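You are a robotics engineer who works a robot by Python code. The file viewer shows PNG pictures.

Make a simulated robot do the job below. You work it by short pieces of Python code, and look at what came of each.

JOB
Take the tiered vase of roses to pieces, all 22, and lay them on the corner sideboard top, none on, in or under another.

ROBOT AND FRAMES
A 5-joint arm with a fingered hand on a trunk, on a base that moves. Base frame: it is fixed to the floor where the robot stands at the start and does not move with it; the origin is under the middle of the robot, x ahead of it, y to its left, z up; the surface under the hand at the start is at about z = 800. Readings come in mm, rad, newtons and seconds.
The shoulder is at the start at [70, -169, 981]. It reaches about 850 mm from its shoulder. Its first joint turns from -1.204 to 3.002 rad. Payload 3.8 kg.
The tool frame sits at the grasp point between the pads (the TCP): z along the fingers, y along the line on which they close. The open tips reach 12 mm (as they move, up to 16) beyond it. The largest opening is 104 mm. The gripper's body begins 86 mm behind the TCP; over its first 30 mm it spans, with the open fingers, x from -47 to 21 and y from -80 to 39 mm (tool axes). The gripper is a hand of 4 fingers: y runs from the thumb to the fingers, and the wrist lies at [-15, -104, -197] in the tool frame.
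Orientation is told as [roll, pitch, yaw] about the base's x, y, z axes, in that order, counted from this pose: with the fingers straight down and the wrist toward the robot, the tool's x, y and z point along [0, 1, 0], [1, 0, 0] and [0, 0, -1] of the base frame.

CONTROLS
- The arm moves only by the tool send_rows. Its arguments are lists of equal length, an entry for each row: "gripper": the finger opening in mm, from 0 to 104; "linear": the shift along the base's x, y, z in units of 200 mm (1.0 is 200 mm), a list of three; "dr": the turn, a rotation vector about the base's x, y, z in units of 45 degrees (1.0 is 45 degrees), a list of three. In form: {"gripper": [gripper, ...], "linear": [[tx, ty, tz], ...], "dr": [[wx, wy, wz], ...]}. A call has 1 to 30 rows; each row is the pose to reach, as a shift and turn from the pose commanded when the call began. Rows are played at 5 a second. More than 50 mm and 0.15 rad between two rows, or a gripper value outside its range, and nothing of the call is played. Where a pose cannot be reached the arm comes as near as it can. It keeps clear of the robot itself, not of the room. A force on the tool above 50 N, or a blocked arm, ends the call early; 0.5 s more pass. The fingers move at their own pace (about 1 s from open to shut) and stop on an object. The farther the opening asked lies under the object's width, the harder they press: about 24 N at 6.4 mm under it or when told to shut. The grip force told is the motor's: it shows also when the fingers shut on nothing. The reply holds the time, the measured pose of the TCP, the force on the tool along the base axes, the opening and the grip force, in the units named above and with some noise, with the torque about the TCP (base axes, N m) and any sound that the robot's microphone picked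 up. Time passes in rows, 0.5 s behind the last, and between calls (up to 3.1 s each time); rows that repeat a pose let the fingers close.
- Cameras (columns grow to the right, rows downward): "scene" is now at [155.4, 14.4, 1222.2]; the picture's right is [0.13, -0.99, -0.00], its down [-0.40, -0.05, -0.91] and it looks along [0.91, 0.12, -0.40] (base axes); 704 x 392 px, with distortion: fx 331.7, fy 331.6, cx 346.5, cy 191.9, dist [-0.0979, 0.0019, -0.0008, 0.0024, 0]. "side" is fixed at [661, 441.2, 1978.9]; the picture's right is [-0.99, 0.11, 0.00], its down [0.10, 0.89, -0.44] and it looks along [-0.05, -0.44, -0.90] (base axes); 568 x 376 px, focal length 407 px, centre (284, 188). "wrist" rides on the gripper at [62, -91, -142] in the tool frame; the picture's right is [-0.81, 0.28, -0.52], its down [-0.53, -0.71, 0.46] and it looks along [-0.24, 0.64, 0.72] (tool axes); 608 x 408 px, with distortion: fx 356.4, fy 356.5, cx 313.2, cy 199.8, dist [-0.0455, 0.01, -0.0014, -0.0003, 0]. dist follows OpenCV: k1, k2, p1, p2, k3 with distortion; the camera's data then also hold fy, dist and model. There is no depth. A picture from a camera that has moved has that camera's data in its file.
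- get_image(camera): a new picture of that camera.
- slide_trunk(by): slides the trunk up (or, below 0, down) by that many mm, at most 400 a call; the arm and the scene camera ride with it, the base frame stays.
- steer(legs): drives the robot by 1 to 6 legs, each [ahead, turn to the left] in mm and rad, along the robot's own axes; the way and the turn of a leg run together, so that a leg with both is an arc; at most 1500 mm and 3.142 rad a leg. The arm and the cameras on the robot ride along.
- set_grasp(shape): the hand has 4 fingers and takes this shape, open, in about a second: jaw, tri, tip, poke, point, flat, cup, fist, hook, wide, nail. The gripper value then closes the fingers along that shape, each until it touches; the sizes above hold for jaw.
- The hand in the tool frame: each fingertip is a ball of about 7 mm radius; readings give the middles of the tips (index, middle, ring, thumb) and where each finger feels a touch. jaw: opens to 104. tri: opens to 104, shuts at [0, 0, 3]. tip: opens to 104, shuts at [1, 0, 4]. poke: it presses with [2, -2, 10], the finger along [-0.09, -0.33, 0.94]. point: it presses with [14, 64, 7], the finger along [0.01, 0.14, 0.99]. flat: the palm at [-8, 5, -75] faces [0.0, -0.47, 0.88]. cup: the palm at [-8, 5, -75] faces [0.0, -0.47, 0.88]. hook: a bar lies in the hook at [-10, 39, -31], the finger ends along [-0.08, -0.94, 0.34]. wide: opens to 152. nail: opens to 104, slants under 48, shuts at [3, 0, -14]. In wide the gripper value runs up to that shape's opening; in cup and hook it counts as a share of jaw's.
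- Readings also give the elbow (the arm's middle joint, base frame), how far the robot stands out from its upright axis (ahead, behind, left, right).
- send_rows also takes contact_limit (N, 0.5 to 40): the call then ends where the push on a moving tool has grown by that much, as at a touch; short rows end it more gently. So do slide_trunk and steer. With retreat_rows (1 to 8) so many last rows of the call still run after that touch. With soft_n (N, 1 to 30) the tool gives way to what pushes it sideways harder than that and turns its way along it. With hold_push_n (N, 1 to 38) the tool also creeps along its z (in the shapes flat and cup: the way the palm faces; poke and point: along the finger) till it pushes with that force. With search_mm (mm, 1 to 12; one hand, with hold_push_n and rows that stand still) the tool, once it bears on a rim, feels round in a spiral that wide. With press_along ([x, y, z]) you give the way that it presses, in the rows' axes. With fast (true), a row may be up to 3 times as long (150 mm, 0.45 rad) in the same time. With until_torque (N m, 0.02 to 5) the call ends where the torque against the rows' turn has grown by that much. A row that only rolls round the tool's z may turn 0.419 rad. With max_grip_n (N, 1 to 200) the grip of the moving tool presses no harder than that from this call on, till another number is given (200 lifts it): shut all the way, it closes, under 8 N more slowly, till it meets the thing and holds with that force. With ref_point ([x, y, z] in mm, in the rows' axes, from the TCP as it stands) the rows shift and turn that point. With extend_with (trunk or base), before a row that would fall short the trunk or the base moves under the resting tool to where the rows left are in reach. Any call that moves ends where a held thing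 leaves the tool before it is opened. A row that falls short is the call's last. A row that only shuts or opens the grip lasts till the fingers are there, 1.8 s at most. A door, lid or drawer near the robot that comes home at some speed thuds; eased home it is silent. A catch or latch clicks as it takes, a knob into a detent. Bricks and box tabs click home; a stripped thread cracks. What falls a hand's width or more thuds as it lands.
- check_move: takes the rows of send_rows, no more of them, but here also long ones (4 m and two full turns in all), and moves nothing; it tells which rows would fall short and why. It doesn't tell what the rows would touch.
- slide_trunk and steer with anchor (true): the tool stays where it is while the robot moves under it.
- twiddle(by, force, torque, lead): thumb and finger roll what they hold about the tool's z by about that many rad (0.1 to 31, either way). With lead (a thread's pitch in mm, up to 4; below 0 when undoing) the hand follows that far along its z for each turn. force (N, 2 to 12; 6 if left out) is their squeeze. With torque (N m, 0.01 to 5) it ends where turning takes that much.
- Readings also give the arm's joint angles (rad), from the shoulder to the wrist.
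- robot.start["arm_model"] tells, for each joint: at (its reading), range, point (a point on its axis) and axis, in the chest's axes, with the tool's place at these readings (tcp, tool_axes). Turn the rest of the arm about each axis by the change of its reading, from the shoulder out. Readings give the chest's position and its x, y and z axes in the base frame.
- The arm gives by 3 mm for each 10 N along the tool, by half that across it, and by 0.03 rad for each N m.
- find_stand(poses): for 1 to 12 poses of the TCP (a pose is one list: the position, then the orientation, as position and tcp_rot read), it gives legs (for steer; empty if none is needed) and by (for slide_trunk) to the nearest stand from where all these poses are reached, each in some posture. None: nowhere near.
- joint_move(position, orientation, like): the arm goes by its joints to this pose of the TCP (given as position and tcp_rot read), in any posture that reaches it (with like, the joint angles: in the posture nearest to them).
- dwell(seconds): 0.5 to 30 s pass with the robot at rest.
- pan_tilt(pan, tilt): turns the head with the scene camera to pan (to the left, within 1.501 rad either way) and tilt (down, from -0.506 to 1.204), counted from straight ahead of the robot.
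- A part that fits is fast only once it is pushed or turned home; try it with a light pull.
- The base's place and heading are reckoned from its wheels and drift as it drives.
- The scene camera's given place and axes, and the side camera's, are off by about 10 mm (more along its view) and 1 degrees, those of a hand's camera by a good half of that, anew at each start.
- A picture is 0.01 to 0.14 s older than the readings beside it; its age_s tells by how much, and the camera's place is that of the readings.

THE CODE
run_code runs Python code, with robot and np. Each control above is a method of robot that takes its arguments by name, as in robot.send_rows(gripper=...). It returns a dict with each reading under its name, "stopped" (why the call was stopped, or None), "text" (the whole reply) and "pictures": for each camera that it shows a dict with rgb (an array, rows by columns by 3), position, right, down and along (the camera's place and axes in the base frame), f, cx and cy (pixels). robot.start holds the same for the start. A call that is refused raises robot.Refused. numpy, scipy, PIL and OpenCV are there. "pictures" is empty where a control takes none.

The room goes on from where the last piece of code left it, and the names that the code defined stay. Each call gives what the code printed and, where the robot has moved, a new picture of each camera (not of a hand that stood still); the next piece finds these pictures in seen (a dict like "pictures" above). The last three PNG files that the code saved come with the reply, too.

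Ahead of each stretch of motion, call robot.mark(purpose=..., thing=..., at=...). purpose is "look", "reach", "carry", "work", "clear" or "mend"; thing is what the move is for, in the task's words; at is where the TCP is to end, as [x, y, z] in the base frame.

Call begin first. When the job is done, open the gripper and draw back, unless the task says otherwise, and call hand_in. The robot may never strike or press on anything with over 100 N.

Request:
begin()

```text
The code runs in /workdir/runs/start0.
time: 0.0
position: [580.7, -143.4, 1254.2]
tcp_rot: [0.001, 0.0, 0.001]
force: [0.1, 0.3, -0.1]
torque: [0.01, 0.03, 0.01]
gripper_width: 103.6
gripper_force: 0.1
shape: jaw
fingertips: [[6.3, 58.5, 3.3], [-11.0, 58.5, 4.1], [-28.2, 58.7, -0.1], [-0.4, -59.6, 2.3]]
joint angles: [2.241, -0.017, 0.0, 0.414, 0.0, -2.011, 0.017]
elbow: [317.7, -163.3, 1214.7]
trunk travel left (down, up): [-433.0, 507.0]
robot x, y, heading: [4.0, -1.3, -0.004]
stands out: [657.0, 272.0, 309.0, 309.0]
chest position: [-0.2, 0.6, 980.4]
chest axes: [[1.0, 0.0, -0.0001], [0.0, 1.0, 0.0001], [0.0001, -0.0001, 1.0]]
head pan, tilt: [0.134, 0.417]
at 0 s; pictures: scene, wrist, side
```

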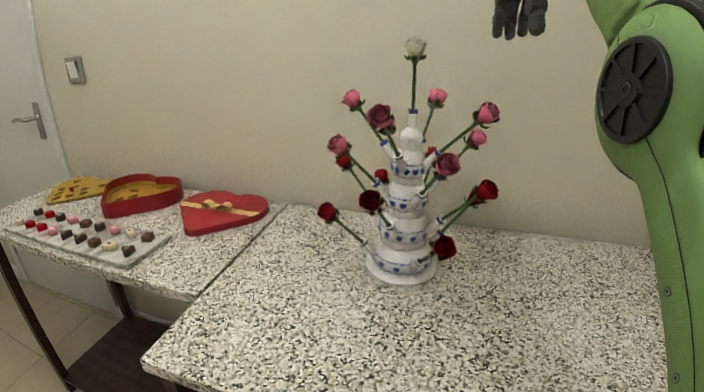

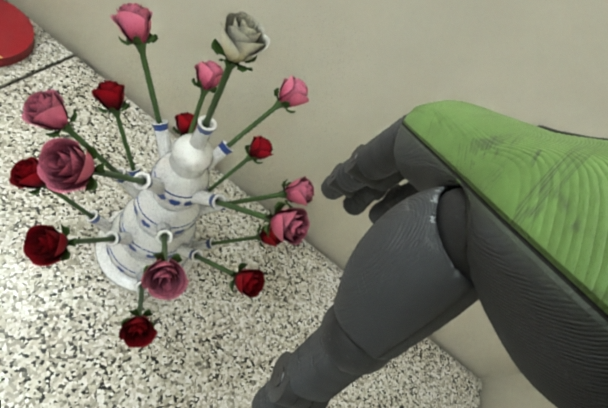

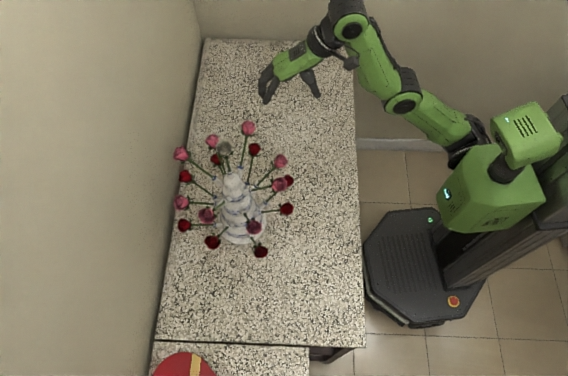

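```python
import json, cv2
from PIL import Image
s=robot.start
print(s.keys())
print(s['arm_model'])
for k,p in s['pictures'].items():
    print(k,{kk:(vv if kk!='rgb' else vv.shape) for kk,vv in p.items()})
def up(p,box=None,sc=3,name='a.png'):
    im=Image.fromarray(p['rgb'] if isinstance(p,dict) else p)
    if box: im=im.crop(box)
    im=im.resize((int(im.width*sc),int(im.height*sc)),Image.LANCZOS)
    im.save(name); return im
P0=s['pictures']
up(P0['scene'],(290,20,530,310),4,'s.png')
up(P0['wrist'],(0,0,360,370),3,'w.png')
up(P0['side'],(150,100,320,280),6,'d.png')
import os; print(os.getcwd(), os.listdir('.'))
```

```text
dict_keys(['stopped', 'text', 'time', 'position', 'tcp_rot', 'force', 'torque', 'gripper_width', 'gripper_force', 'shape', 'fingertips', 'joint angles', 'elbow', 'trunk travel left (down, up)', 'robot x, y, heading', 'stands out', 'chest position', 'chest axes', 'head pan, tilt', 'pictures', 'arm_model'])
{'at': [2.24135, -0.01676, 0.0, 0.41434, 0.0, -2.0101, 0.01676], 'range': [[-1.15192, 2.96706], [-0.40143, 2.56563], [0.0, 0.0], [0.03491, 2.51327], [0.0, 0.0], [-2.00713, 2.00713], [-3.00197, 3.00197]], 'point': [[69.9, -100.3, 0.1], [69.9, -169.5, 0.1], [149.7, -167.7, 63.4], [317.5, -163.7, 234.3], [386.0, -162.1, 300.6], [476.0, -159.1, 471.1], [509.1, -159.1, 427.2]], 'axis': [[0.0, -1.0, 0.0001], [0.6215, -0.0001, -0.7834], [0.0, 0.0, 0.0], [0.0132, -0.9999, 0.0106], [0.0, 0.0, 0.0], [0.0132, -0.9999, 0.0106], [0.6018, -0.0005, -0.7986]], 'slides': [False, False, False, False, False, False, False], 'tcp': [580.5, -144.2, 273.8], 'tool_axes': [[0.0002, 1.0, -0.0005], [1.0, -0.0002, 0.0], [0.0, -0.0005, -1.0]]}
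scene {'position': array([ 155.4,   14.4, 1222.2]), 'right': array([ 1.345e-01, -9.909e-01, -1.000e-04]), 'down': array([-0.4009, -0.0543, -0.9145]), 'along': array([ 0.9062,  0.1231, -0.4046]), 'f': 331.7, 'cx': 346.5, 'cy': 191.9, 'fy': 331.6, 'dist': array([-0.0979,  0.0019, -0.0008,  0.0024,  0.    ]), 'model': 'radial', 'age_s': 0.022, 'rgb': (392, 704, 3)}
wrist {'position': array([ 489.4,  -82.6, 1395.9]), 'right': array([ 0.2743, -0.811 ,  0.5168]), 'down': array([-0.7137, -0.5319, -0.4558]), 'along': array([ 0.6445, -0.2438, -0.7247]), 'f': 356.4, 'cx': 313.2, 'cy': 199.8, 'fy': 356.5, 'dist': array([-0.0455,  0.01  , -0.0014, -0.0003,  0.    ]), 'model': 'radial', 'age_s': 0.022, 'rgb': (408, 608, 3)}
side {'position': array([ 661. ,  441.2, 1978.9]), 'right': array([-0.9938,  0.1115,  0.    ]), 'down': array([ 0.1002,  0.8925, -0.4397]), 'along': array([-0.0491, -0.437 , -0.8981]), 'f': 407.4, 'cx': 284.0, 'cy': 188.0, 'age_s': 0.025, 'rgb': (376, 568, 3)}
/workdir/runs/start0 ['now.json', '.link', '.new', '.mark', 's.png', 'w.png', '.shown', 'd.png', 'printed.txt', 'pics']
at 0 s; pictures: s.png, w.png, d.png
```

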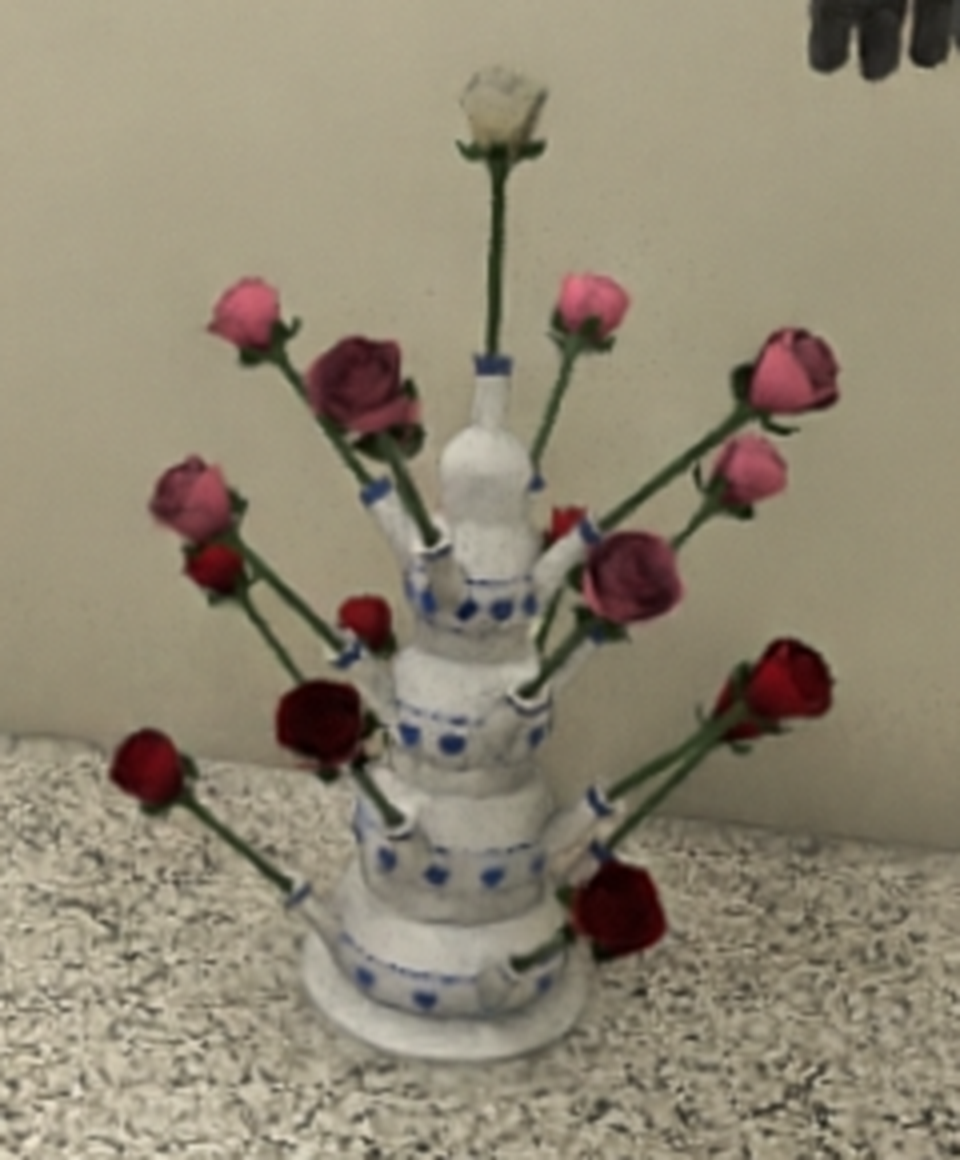

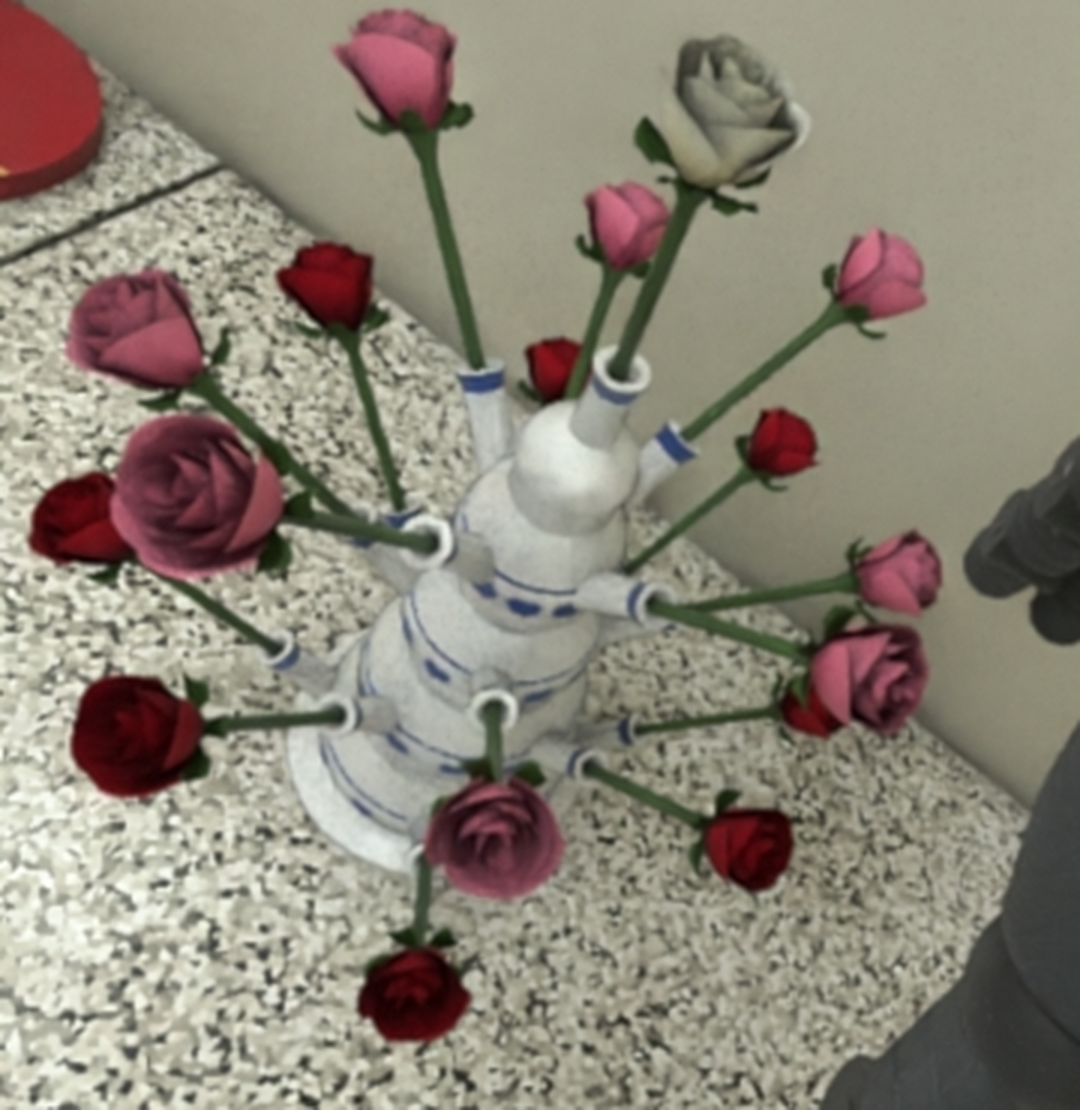

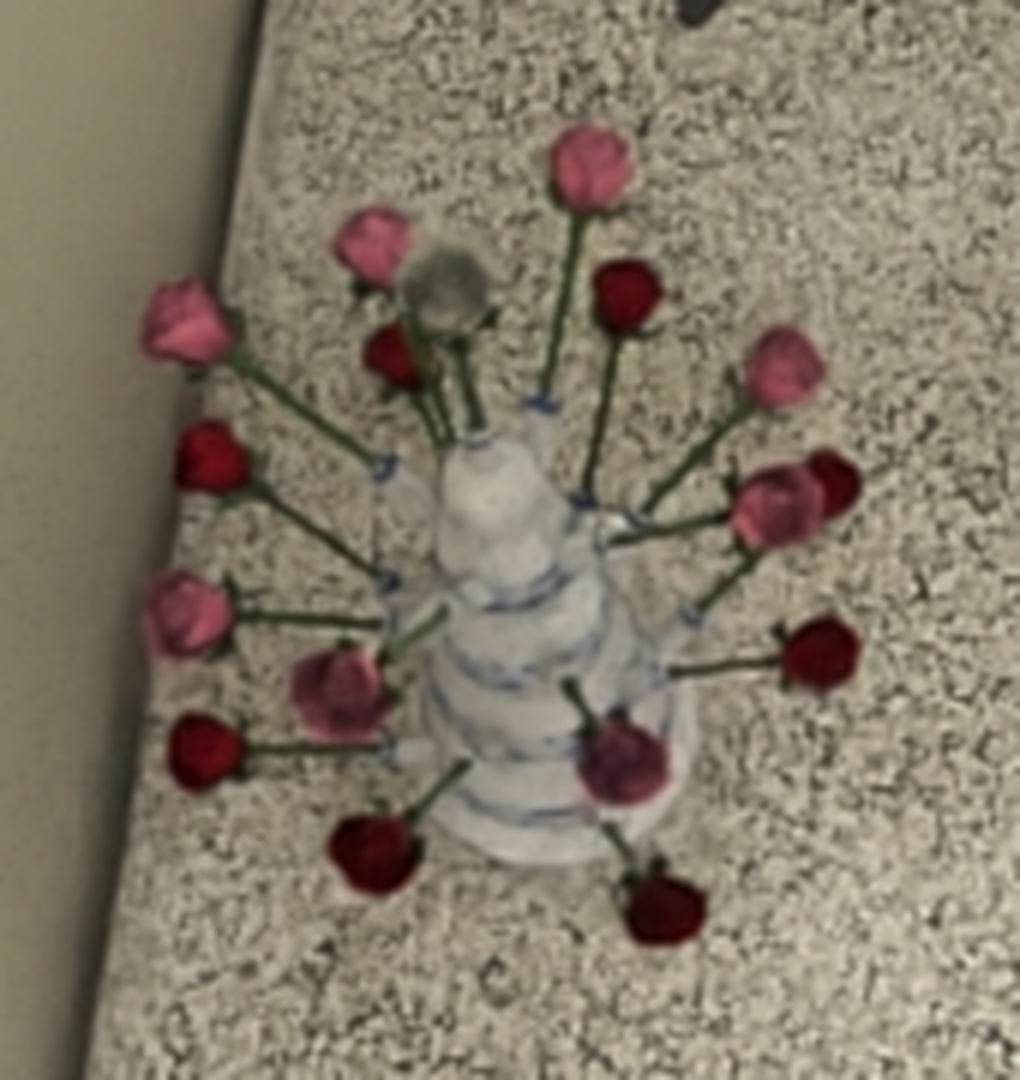

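```python
import time, datetime
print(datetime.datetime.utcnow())
from scipy.spatial.transform import Rotation as Rot
from scipy.optimize import least_squares
def grab(cam,n=6):
    ps=[]
    for i in range(n):
        r=robot.get_image(camera=cam)
        ps.append(r['pictures'][cam])
    p=dict(ps[-1]); p['rgb']=np.clip(np.mean([q['rgb'].astype(float) for q in ps],0)+.5,0,255).astype(np.uint8)
    for k in ['position','right','down','along']:
        p[k]=np.mean([q[k] for q in ps],0)
    return p
A0={c:grab(c,6) for c in ['scene','wrist','side']}
for c in A0: print(c,A0[c]['position'],A0[c]['along'])
up(A0['scene'],None,2,'s.png'); up(A0['side'],None,2.5,'d.png'); up(A0['wrist'],None,2,'w.png')
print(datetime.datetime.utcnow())
```

```text
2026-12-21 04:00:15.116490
scene [ 155.4   14.4 1222.2] [ 0.9062  0.1231 -0.4046]
wrist [ 489.4  -82.6 1395.9] [ 0.6445 -0.2438 -0.7247]
side [ 661.   441.2 1978.9] [-0.0491 -0.437  -0.8981]
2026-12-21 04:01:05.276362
at 0 s; pictures: s.png, d.png, w.png
```

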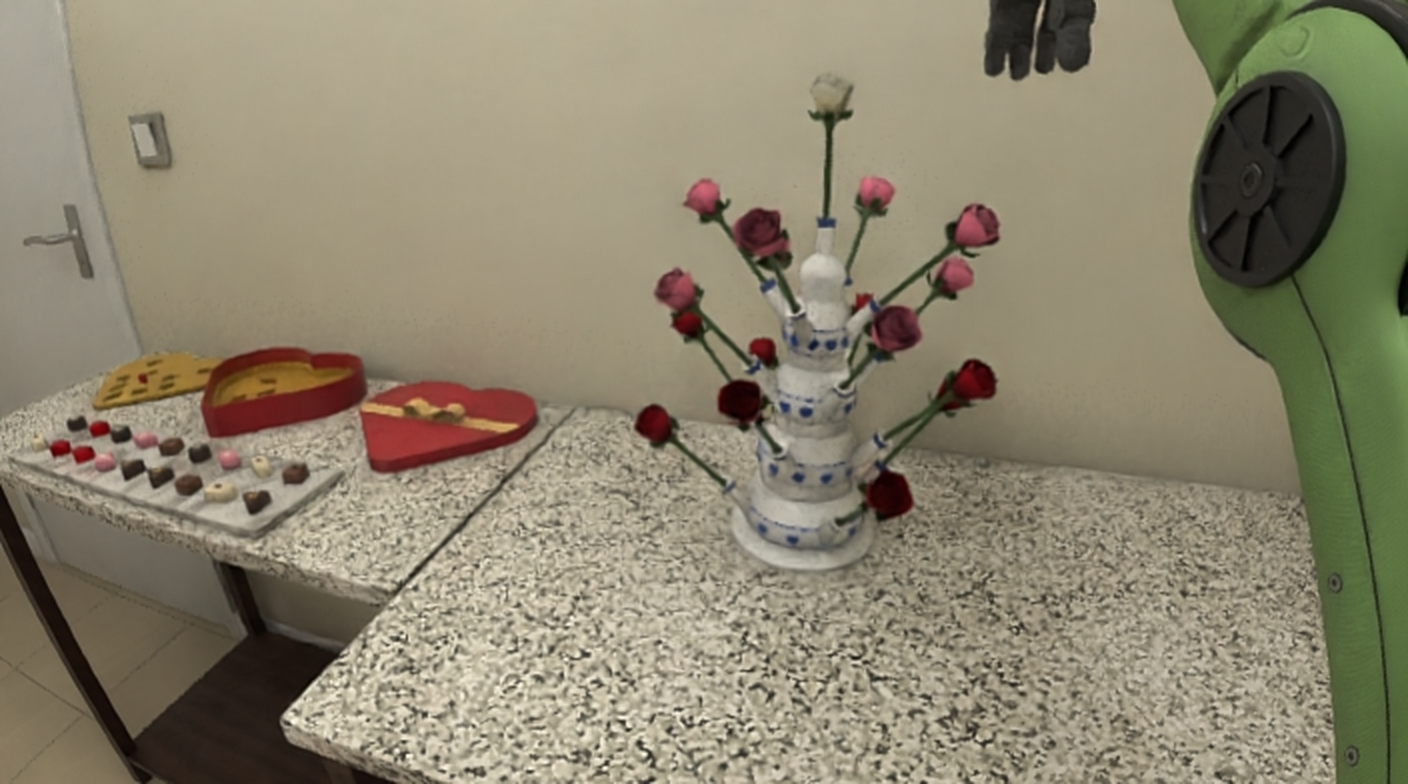

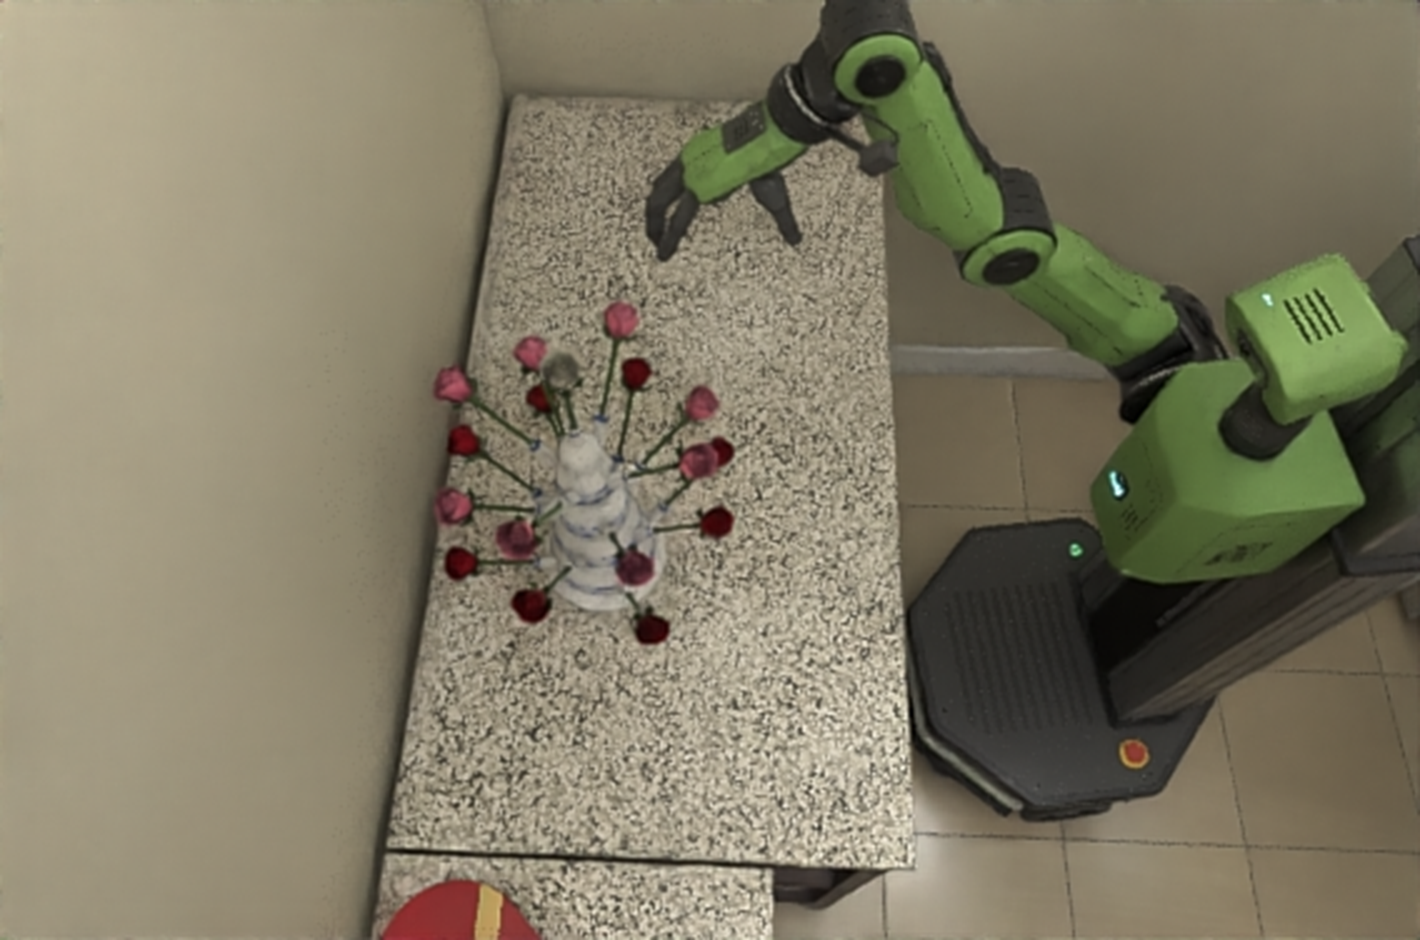

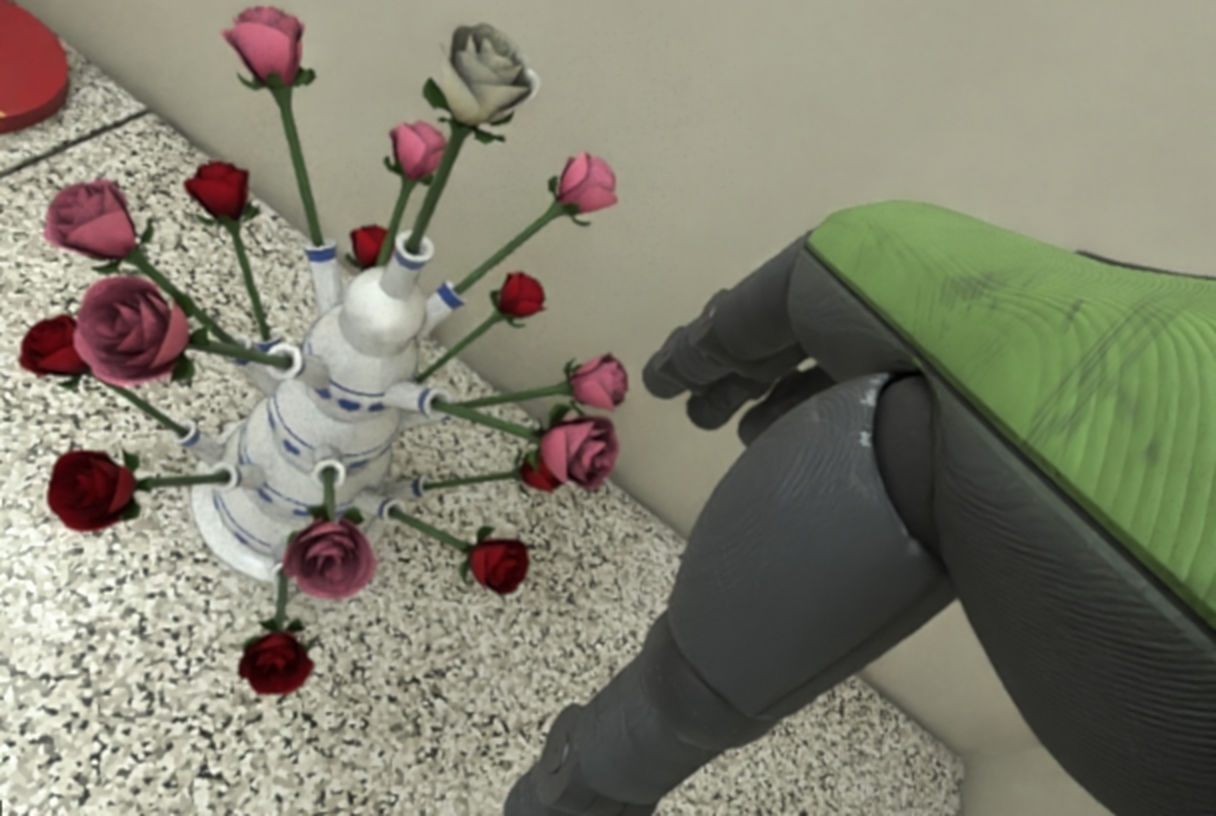

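```python
np.set_printoptions(precision=3,suppress=True,linewidth=160)
def camRT(p,corr=None):
    R=np.array([p['right'],p['down'],p['along']],float)
    u,_,vt=np.linalg.svd(R); R=u@vt
    t=np.array(p['position'],float)
    if corr is not None:
        t=t+R.T@corr[:3]
        R=Rot.from_rotvec(corr[3:6]).as_matrix()@R
    return R,t
def proj(p,X,corr=None):
    R,t=camRT(p,corr)
    X=np.asarray(X,float)
    c=(X-t)@R.T
    x=c[...,0]/c[...,2]; y=c[...,1]/c[...,2]
    if 'dist' in p:
        k1,k2,p1,p2,k3=p['dist']; r2=x*x+y*y
        f=1+k1*r2+k2*r2*r2+k3*r2**3
        x,y=x*f+2*p1*x*y+p2*(r2+2*x*x), y*f+p1*(r2+2*y*y)+2*p2*x*y
    return np.stack([p['f']*x+p['cx'],p.get('fy',p['f'])*y+p['cy']],-1)
def ray(p,uv,corr=None):
    R,t=camRT(p,corr)
    K=np.array([[p['f'],0,p['cx']],[0,p.get('fy',p['f']),p['cy']],[0,0,1]])
    n=cv2.undistortPointsIter(np.array([[uv]],float),K,np.array(p.get('dist',np.zeros(5)),float),None,None,(cv2.TERM_CRITERIA_COUNT,50,0))[0,0]
    d=R.T@np.array([n[0],n[1],1]); return t,d/np.linalg.norm(d)
def onz(p,uv,z,corr=None):
    t,d=ray(p,uv,corr); return t+d*(z-t[2])/d[2]
def tri(rays):
    A=np.zeros((3,3));b=np.zeros(3)
    for t,d in rays:
        M=np.eye(3)-np.outer(d,d);A+=M;b+=M@t
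    return np.linalg.solve(A,b)
S=lambda u,v:np.array([290+u/4-.5,20+v/4-.5]); W=lambda u,v:np.array([u/3-.5,v/3-.5]); D=lambda u,v:np.array([150+u/6-.5,100+v/6-.5])
# names: tier + azimuth letter
obs={
'h4S':(S(790,370),W(870,678),D(590,165)),'m4S':(S(592,527),W(652,603),D(543,401)),
'h4E':(S(592,303),W(882,272),D(185,320)),'m4E':(None,W(680,440),D(382,465)),
'h4N':(S(247,312),W(400,65),D(340,695)),'m4N':(S(373,486),W(481,369),None),
'h4W':(S(357,383),W(197,495),D(778,505)),'m4W':(S(432,540),W(428,540),D(607,543)),
'h3SE':(S(750,468),W(897,572),D(375,245)),
'h3NE':(None,W(628,222),D(185,612)),
'h3NW':(S(192,497),W(140,325),D(625,762)),'m3NW':(S(343,650),None,D(568,680)),
'h3SW':(S(632,577),W(495,838),D(785,365)),'m3SW':(S(527,693),W(493,708),D(637,518)),
'h2S':(S(790,678),W(748,847),D(628,295)),'m2S':(S(603,798),W(585,763),D(585,498)),
'h2E':(None,W(783,442),D(212,458)),
'h2N':(S(215,567),W(328,285),D(375,852)),'m2N':(None,W(402,513),D(470,762)),
'h2W':(S(320,720),W(137,735),D(820,652)),'m2W':(S(398,822),W(345,715),D(667,673)),
'h1SE':(None,None,D(395,355)),'m1SE':(S(600,850),W(632,730),None),
'h1NE':(S(365,620),W(555,368),D(205,752)),
'h1NW':(S(147,767),W(80,518),D(665,910)),'m1NW':(S(295,892),W(280,650),D(603,822)),
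'h1SW':(S(617,908),W(413,993),D(828,487)),'m1SW':(S(515,965),W(422,852),D(693,615)),
'h5':(S(503,105),W(733,110),D(447,290)),'m5':(S(492,357),W(622,370),D(478,433)),
}
cams=['scene','wrist','side']
obs={k:v for k,v in obs.items() if sum(x is not None for x in v)>=2}
names=list(obs)
X0=np.array([tri([ray(A0[c],uv) for c,uv in zip(cams,obs[n]) if uv is not None]) for n in names])
sig={'scene':[6,6,10,.012,.012,.012],'wrist':[3,3,5,.007,.007,.007],'side':[6,6,10,.012,.012,.012]}
def res(x):
    C=x[:18].reshape(3,6);X=x[18:].reshape(-1,3);r=[]
    for i,c in enumerate(cams):
        r+=list(C[i]/np.array(sig[c]))
        for j,n in enumerate(names):
            if obs[n][i] is not None: r+=list((proj(A0[c],X[j],C[i])-obs[n][i])/(0.8 if n[0]=='h' else .5))
    return np.array(r)
sol=least_squares(res,np.r_[np.zeros(18),X0.ravel()],loss='soft_l1',x_scale='jac')
C=sol.x[:18].reshape(3,6);X=sol.x[18:].reshape(-1,3)
print(C, np.sqrt(np.mean(sol.fun**2)))
for n,x,x0 in zip(names,X,X0): print(n,x.round(1),x0.round(1))
corr=dict(zip(cams,C))
for uv in [(515,95),(880,100),(913,867),(388,850)]:
    print(onz(A0['side'],np.array(uv)/2.5-.5,800,corr['side']))
for uv in [(283,718),(578,408),(1300,495)]:
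    print(onz(A0['scene'],np.array(uv)/2-.5,800,corr['scene']))
```

```text
[[ 11.143   0.274 -15.72    0.     -0.012  -0.005]
 [ -1.634  -1.503   1.925  -0.001  -0.     -0.001]
 [  1.689  -2.032  -1.784  -0.006  -0.004   0.001]] 0.6353268855597458
h4S [ 678.6 -154.8 1137. ] [ 684.4 -145.9 1133.6]
m4S [ 710.9  -90.  1060.5] [ 716.2  -80.5 1056.2]
h4E [ 846.2  -96.1 1139. ] [ 852.9  -87.6 1134.7]
m4E [ 781.6  -65.8 1062.9] [ 789.6  -65.2 1049.8]
h4N [ 788.2   71.6 1135.7] [ 794.9   81.6 1131.6]
m4N [ 757.8    7.1 1062.7] [ 766.1   18.5 1054.9]
h4W [ 619.2   13.5 1138.1] [ 623.4   22.  1132.5]
m4W [ 686.7  -17.7 1059.5] [ 692.8   -9.3 1053.9]
h3SE [ 777.6 -167.7 1073.3] [ 783.5 -159.3 1069.7]
h3NE [ 860.4    2.3 1073. ] [ 869.     3.8 1063.9]
h3NW [ 690.3   85.1 1074.1] [ 693.9   94.4 1068.5]
m3NW [712.3  17.2 997.2] [716.9  31.4 997.7]
h3SW [ 604.7  -87.4 1074. ] [ 609.6  -79.1 1069.7]
m3SW [675.7 -62.7 995.5] [680.8 -53.7 991. ]
h2S [ 670.2 -171.6 1010.6] [ 675.2 -161.9 1007.9]
m2S [ 702.8 -106.3  932.8] [706.8 -97.1 930.2]
h2E [ 863.1 -104.3 1010.9] [ 872.8 -105.2  997.7]
h2N [ 796.9   88.7 1006.3] [ 802.4   98.2 1001. ]
m2N [764.3  22.7 934.5] [771.7  25.2 918.5]
h2W [ 602.1   20.6 1012.1] [ 605.9   29.7 1007.8]
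m2W [670.6 -12.2 931.3] [674.6  -2.9 927.6]
m1SE [ 761.3 -121.3  870.3] [ 762.3 -110.3  870.5]
h1NE [878.3  11.1 948. ] [885.2  20.7 943.2]
h1NW [681.4 106.8 946.9] [685.1 115.7 942.1]
m1NW [707.3  37.2 867.9] [711.7  45.7 864.2]
h1SW [584.7 -94.3 947.1] [589.2 -85.2 944.2]
m1SW [655.4 -67.5 868.9] [659.6 -58.7 866.6]
h5 [ 733.   -38.6 1233. ] [ 739.7  -29.9 1227.9]
m5 [ 735.3  -41.6 1128.7] [ 740.6  -31.9 1123.2]
[ 823.352 -839.045  800.   ]
[ 249.682 -765.489  800.   ]
[425.114 358.575 800.   ]
[991.758 277.196 800.   ]
[430.303 358.164 800.   ]
[996.991 279.656 800.   ]
[ 856.245 -669.026  800.   ]
at 0 s; pictures: none, as the robot has not moved
```

```python
AM=s['arm_model']; JI=[0,1,3,5,6]
Q0=np.array(AM['at'])[JI]; QR=np.array(AM['range'])[JI]
PT=np.array(AM['point'])[JI]; AX=np.array(AM['axis'])[JI]; AX/=np.linalg.norm(AX,axis=1)[:,None]
R0=np.array(AM['tool_axes']).T; u_,_,v_=np.linalg.svd(R0); R0=u_@v_; T0=np.array(AM['tcp'])
RREF=np.array([[0,1,0],[1,0,0],[0,0,-1.]]).T
def rod(a,t):
    K=np.array([[0,-a[2],a[1]],[a[2],0,-a[0]],[-a[1],a[0],0]]); return np.eye(3)+np.sin(t)*K+(1-np.cos(t))*K@K
def fk(q,ch=(0,0,980.4,0),full=False):
    R=rod([0,0,1],ch[3]); t=np.array(ch[:3],float); pts=[];axs=[]
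    for i in range(5):
        pts.append(R@PT[i]+t); axs.append(R@AX[i])
        Ri=rod(AX[i],q[i]-Q0[i]); t=t+R@(PT[i]-Ri@PT[i]); R=R@Ri
    if full: return R@T0+t,R@R0,np.array(pts),np.array(axs)
    return R@T0+t,R@R0
print(fk(np.zeros(5),full=True))
print('roll axis in tool',R0.T@AX[4],'wrist',R0.T@(PT[3]-T0),R0.T@(PT[4]-T0))
Xd=dict(zip(names,X))
for t in '1234':
    for k in 'hm':
        pts=[(n,Xd[n]) for n in Xd if n[:2]==k+t]
        print(k+t,[(n[2:],round(np.hypot(*(x[:2]-[733.5,-41.5])),1),round(np.degrees(np.arctan2(x[1]+41.5,x[0]-733.5)),1),round(x[2],1)) for n,x in pts])
up(A0['side'],(240,0,400,120),7,'d.png'); up(A0['scene'],(330,90,480,300),6,'s.png'); up(A0['wrist'],(80,100,250,310),6,'w.png')
```

```text
(array([  34.701, -154.429,  137.03 ]), array([[-0.   ,  0.799, -0.602],
       [ 1.   ,  0.   ,  0.   ],
       [ 0.   , -0.602, -0.799]]), array([[  69.9  , -100.3  ,  980.5  ],
       [  69.895, -169.5  ,  980.511],
       [  99.522, -169.448,  640.936],
       [  69.94 , -169.45 ,  357.489],
       [  69.965, -169.421,  302.508]]), array([[ 0., -1.,  0.],
       [-1., -0., -0.],
       [ 0., -1., -0.],
       [ 0., -1., -0.],
       [ 0.,  0., -1.]]))
roll axis in tool [0.    0.602 0.799] wrist [ -15.02  -104.497 -197.293] [ -14.991  -71.397 -153.393]
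h1 [('NE', np.float64(154.0), np.float64(20.0), np.float64(948.0)), ('NW', np.float64(157.1), np.float64(109.3), np.float64(946.9)), ('SW', np.float64(157.9), np.float64(-160.5), np.float64(947.1))]
m1 [('SE', np.float64(84.5), np.float64(-70.8), np.float64(870.3)), ('NW', np.float64(83.0), np.float64(108.4), np.float64(867.9)), ('SW', np.float64(82.3), np.float64(-161.6), np.float64(868.9))]
h2 [('S', np.float64(144.7), np.float64(-115.9), np.float64(1010.6)), ('E', np.float64(144.0), np.float64(-25.8), np.float64(1010.9)), ('N', np.float64(144.8), np.float64(64.0), np.float64(1006.3)), ('W', np.float64(145.3), np.float64(154.7), np.float64(1012.1))]
m2 [('S', np.float64(71.7), np.float64(-115.3), np.float64(932.8)), ('N', np.float64(71.2), np.float64(64.4), np.float64(934.5)), ('W', np.float64(69.4), np.float64(155.0), np.float64(931.3))]
h3 [('SE', np.float64(133.6), np.float64(-70.7), np.float64(1073.3)), ('NE', np.float64(134.3), np.float64(19.1), np.float64(1073.0)), ('NW', np.float64(133.8), np.float64(108.8), np.float64(1074.1)), ('SW', np.float64(136.8), np.float64(-160.4), np.float64(1074.0))]
m3 [('NW', np.float64(62.4), np.float64(109.8), np.float64(997.2)), ('SW', np.float64(61.5), np.float64(-159.9), np.float64(995.5))]
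h4 [('S', np.float64(125.9), np.float64(-115.9), np.float64(1137.0)), ('E', np.float64(125.3), np.float64(-25.9), np.float64(1139.0)), ('N', np.float64(125.6), np.float64(64.2), np.float64(1135.7)), ('W', np.float64(126.8), np.float64(154.3), np.float64(1138.1))]
m4 [('S', np.float64(53.5), np.float64(-115.0), np.float64(1060.5)), ('E', np.float64(53.9), np.float64(-26.8), np.float64(1062.9)), ('N', np.float64(54.4), np.float64(63.4), np.float64(1062.7)), ('W', np.float64(52.5), np.float64(153.0), np.float64(1059.5))]
at 0 s; pictures: d.png, s.png, w.png
```

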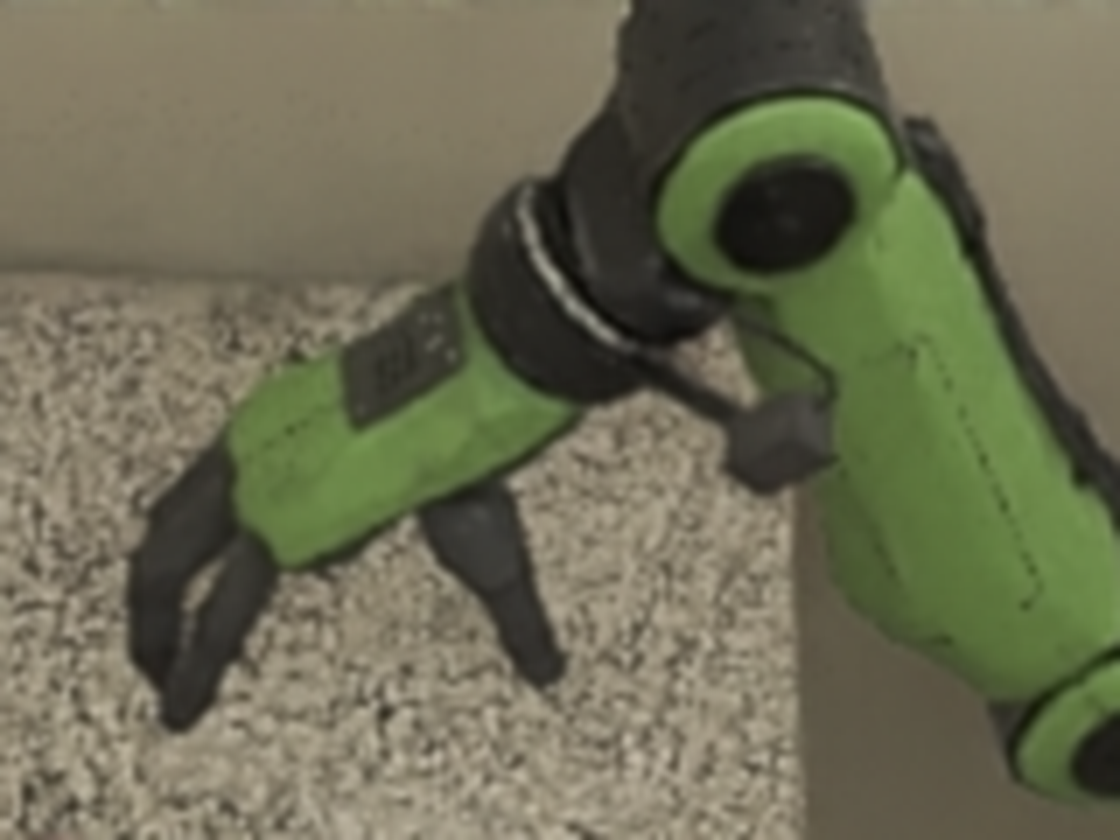

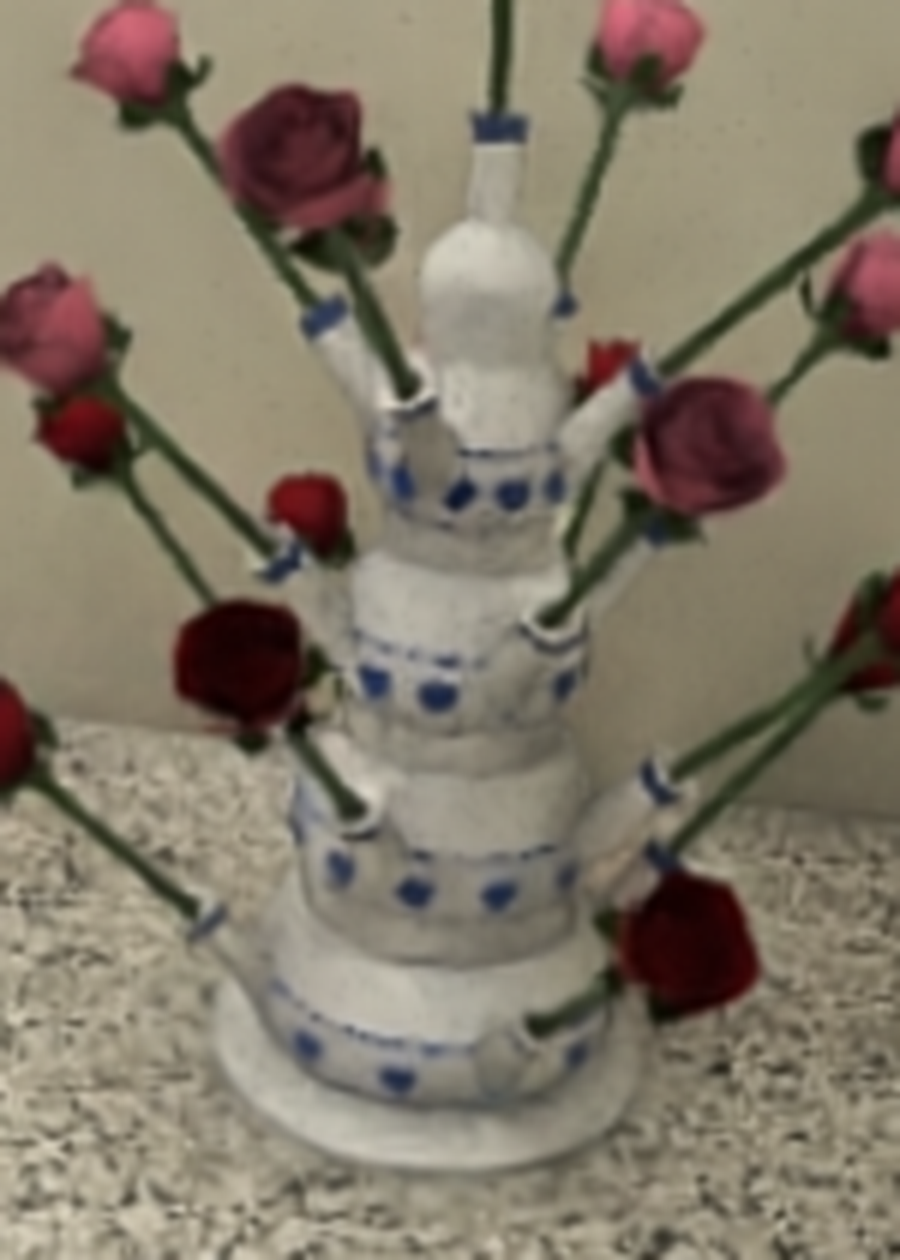

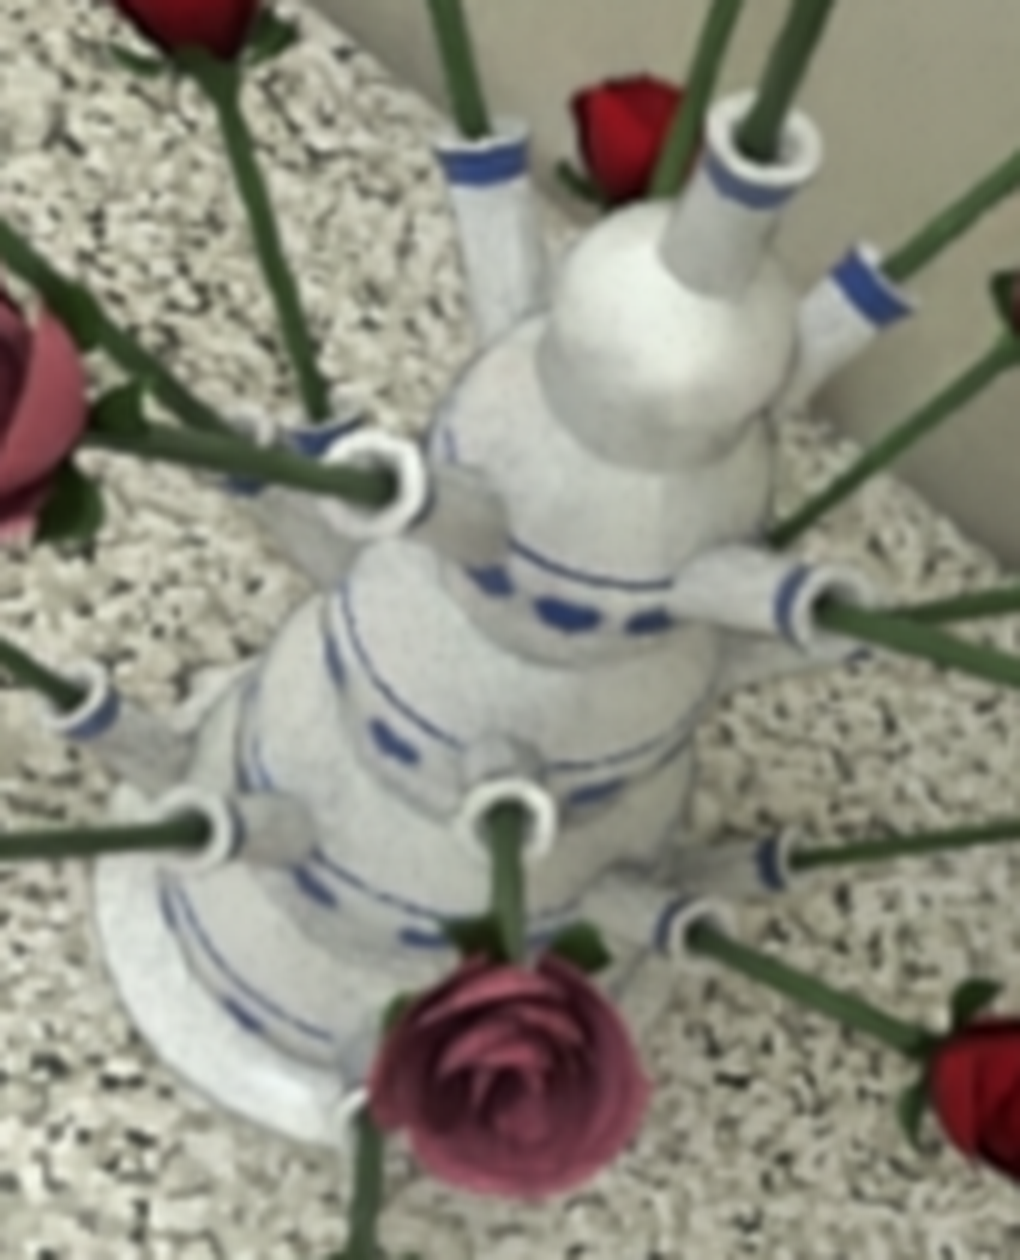

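```python
def toolRT(r):
    return np.array(r['position'],float), Rot.from_euler('xyz',r['tcp_rot']).as_matrix()@RREF
tp,tR=toolRT(s)
def onx(uv,x,cam='side'):
    t,d=ray(A0[cam],uv,corr[cam]); t=tR.T@(t-tp); d=tR.T@d
    return (t+d*(x-t[0])/d[0]).round(0)
DD=lambda u,v:np.array([240+u/7-.5,v/7-.5])
for n,uv,x in [('idxMCP',(258,545),12),('idxPIP',(215,630),9),('idxtip',(180,712),6.3),('thbase',(465,515),5),('thIP',(505,590),2),('thtip',(545,668),0),('palm1',(285,565),22),('palm2',(580,410),22),('back1',(260,380),-40),('back2',(460,285),-40),('cam',(780,440),70),('ringMCP',(225,460),-33),('ringPIP',(160,530),-30),('wrist',(785,213),25)]:
    print(n,onx(DD(*uv),x))
ft=np.array(s['fingertips'])
for c in cams:
    uv=proj(A0[c],ft@tR.T+tp,corr[c]); print(c,uv)
def overlay(p,pts,box,sc,name,cr=None,col=(0,255,255),segs=()):
    im=np.array(up(p,box,sc,name))
    f=lambda X:tuple(int(round(v)) for v in ((proj(p,X,cr)+.5-np.array(box[:2]))*sc))
    for X in pts: cv2.circle(im,f(X),3,col,-1)
    for a,b in segs: cv2.line(im,f(a),f(b),(255,255,0),1)
    Image.fromarray(im).save(name)
overlay(A0['scene'],ft@tR.T+tp,(470,0,570,60),10,'s.png',corr['scene'])
overlay(A0['side'],ft@tR.T+tp,(240,50,340,120),10,'d.png',corr['side'])
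overlay(A0['wrist'],ft@tR.T+tp,(230,120,430,408),4,'w.png',corr['wrist'])
```

```text
idxMCP [ 12.  27. -81.]
idxPIP [  9.  41. -42.]
idxtip [ 6. 53. -1.]
thbase [  5. -35. -79.]
thIP [  2. -50. -40.]
thtip [  0. -66.   1.]
palm1 [ 22.  20. -83.]
palm2 [  22.  -62. -135.]
back1 [-40.  21. -94.]
back2 [ -40.  -37. -124.]
cam [  70. -103. -169.]
ringMCP [-33.  33. -69.]
ringPIP [-30.  54. -44.]
wrist [  25. -108. -202.]
scene [[494.43   32.718]
 [507.263  33.897]
 [520.475  31.216]
 [534.207  27.97 ]]
wrist [[333.114 182.642]
 [354.934 198.651]
 [380.904 210.14 ]
 [276.566 396.355]]
side [[262.691 102.678]
 [262.014  96.791]
 [261.163  89.597]
 [314.58   95.386]]
at 0 s; pictures: s.png, d.png, w.png
```

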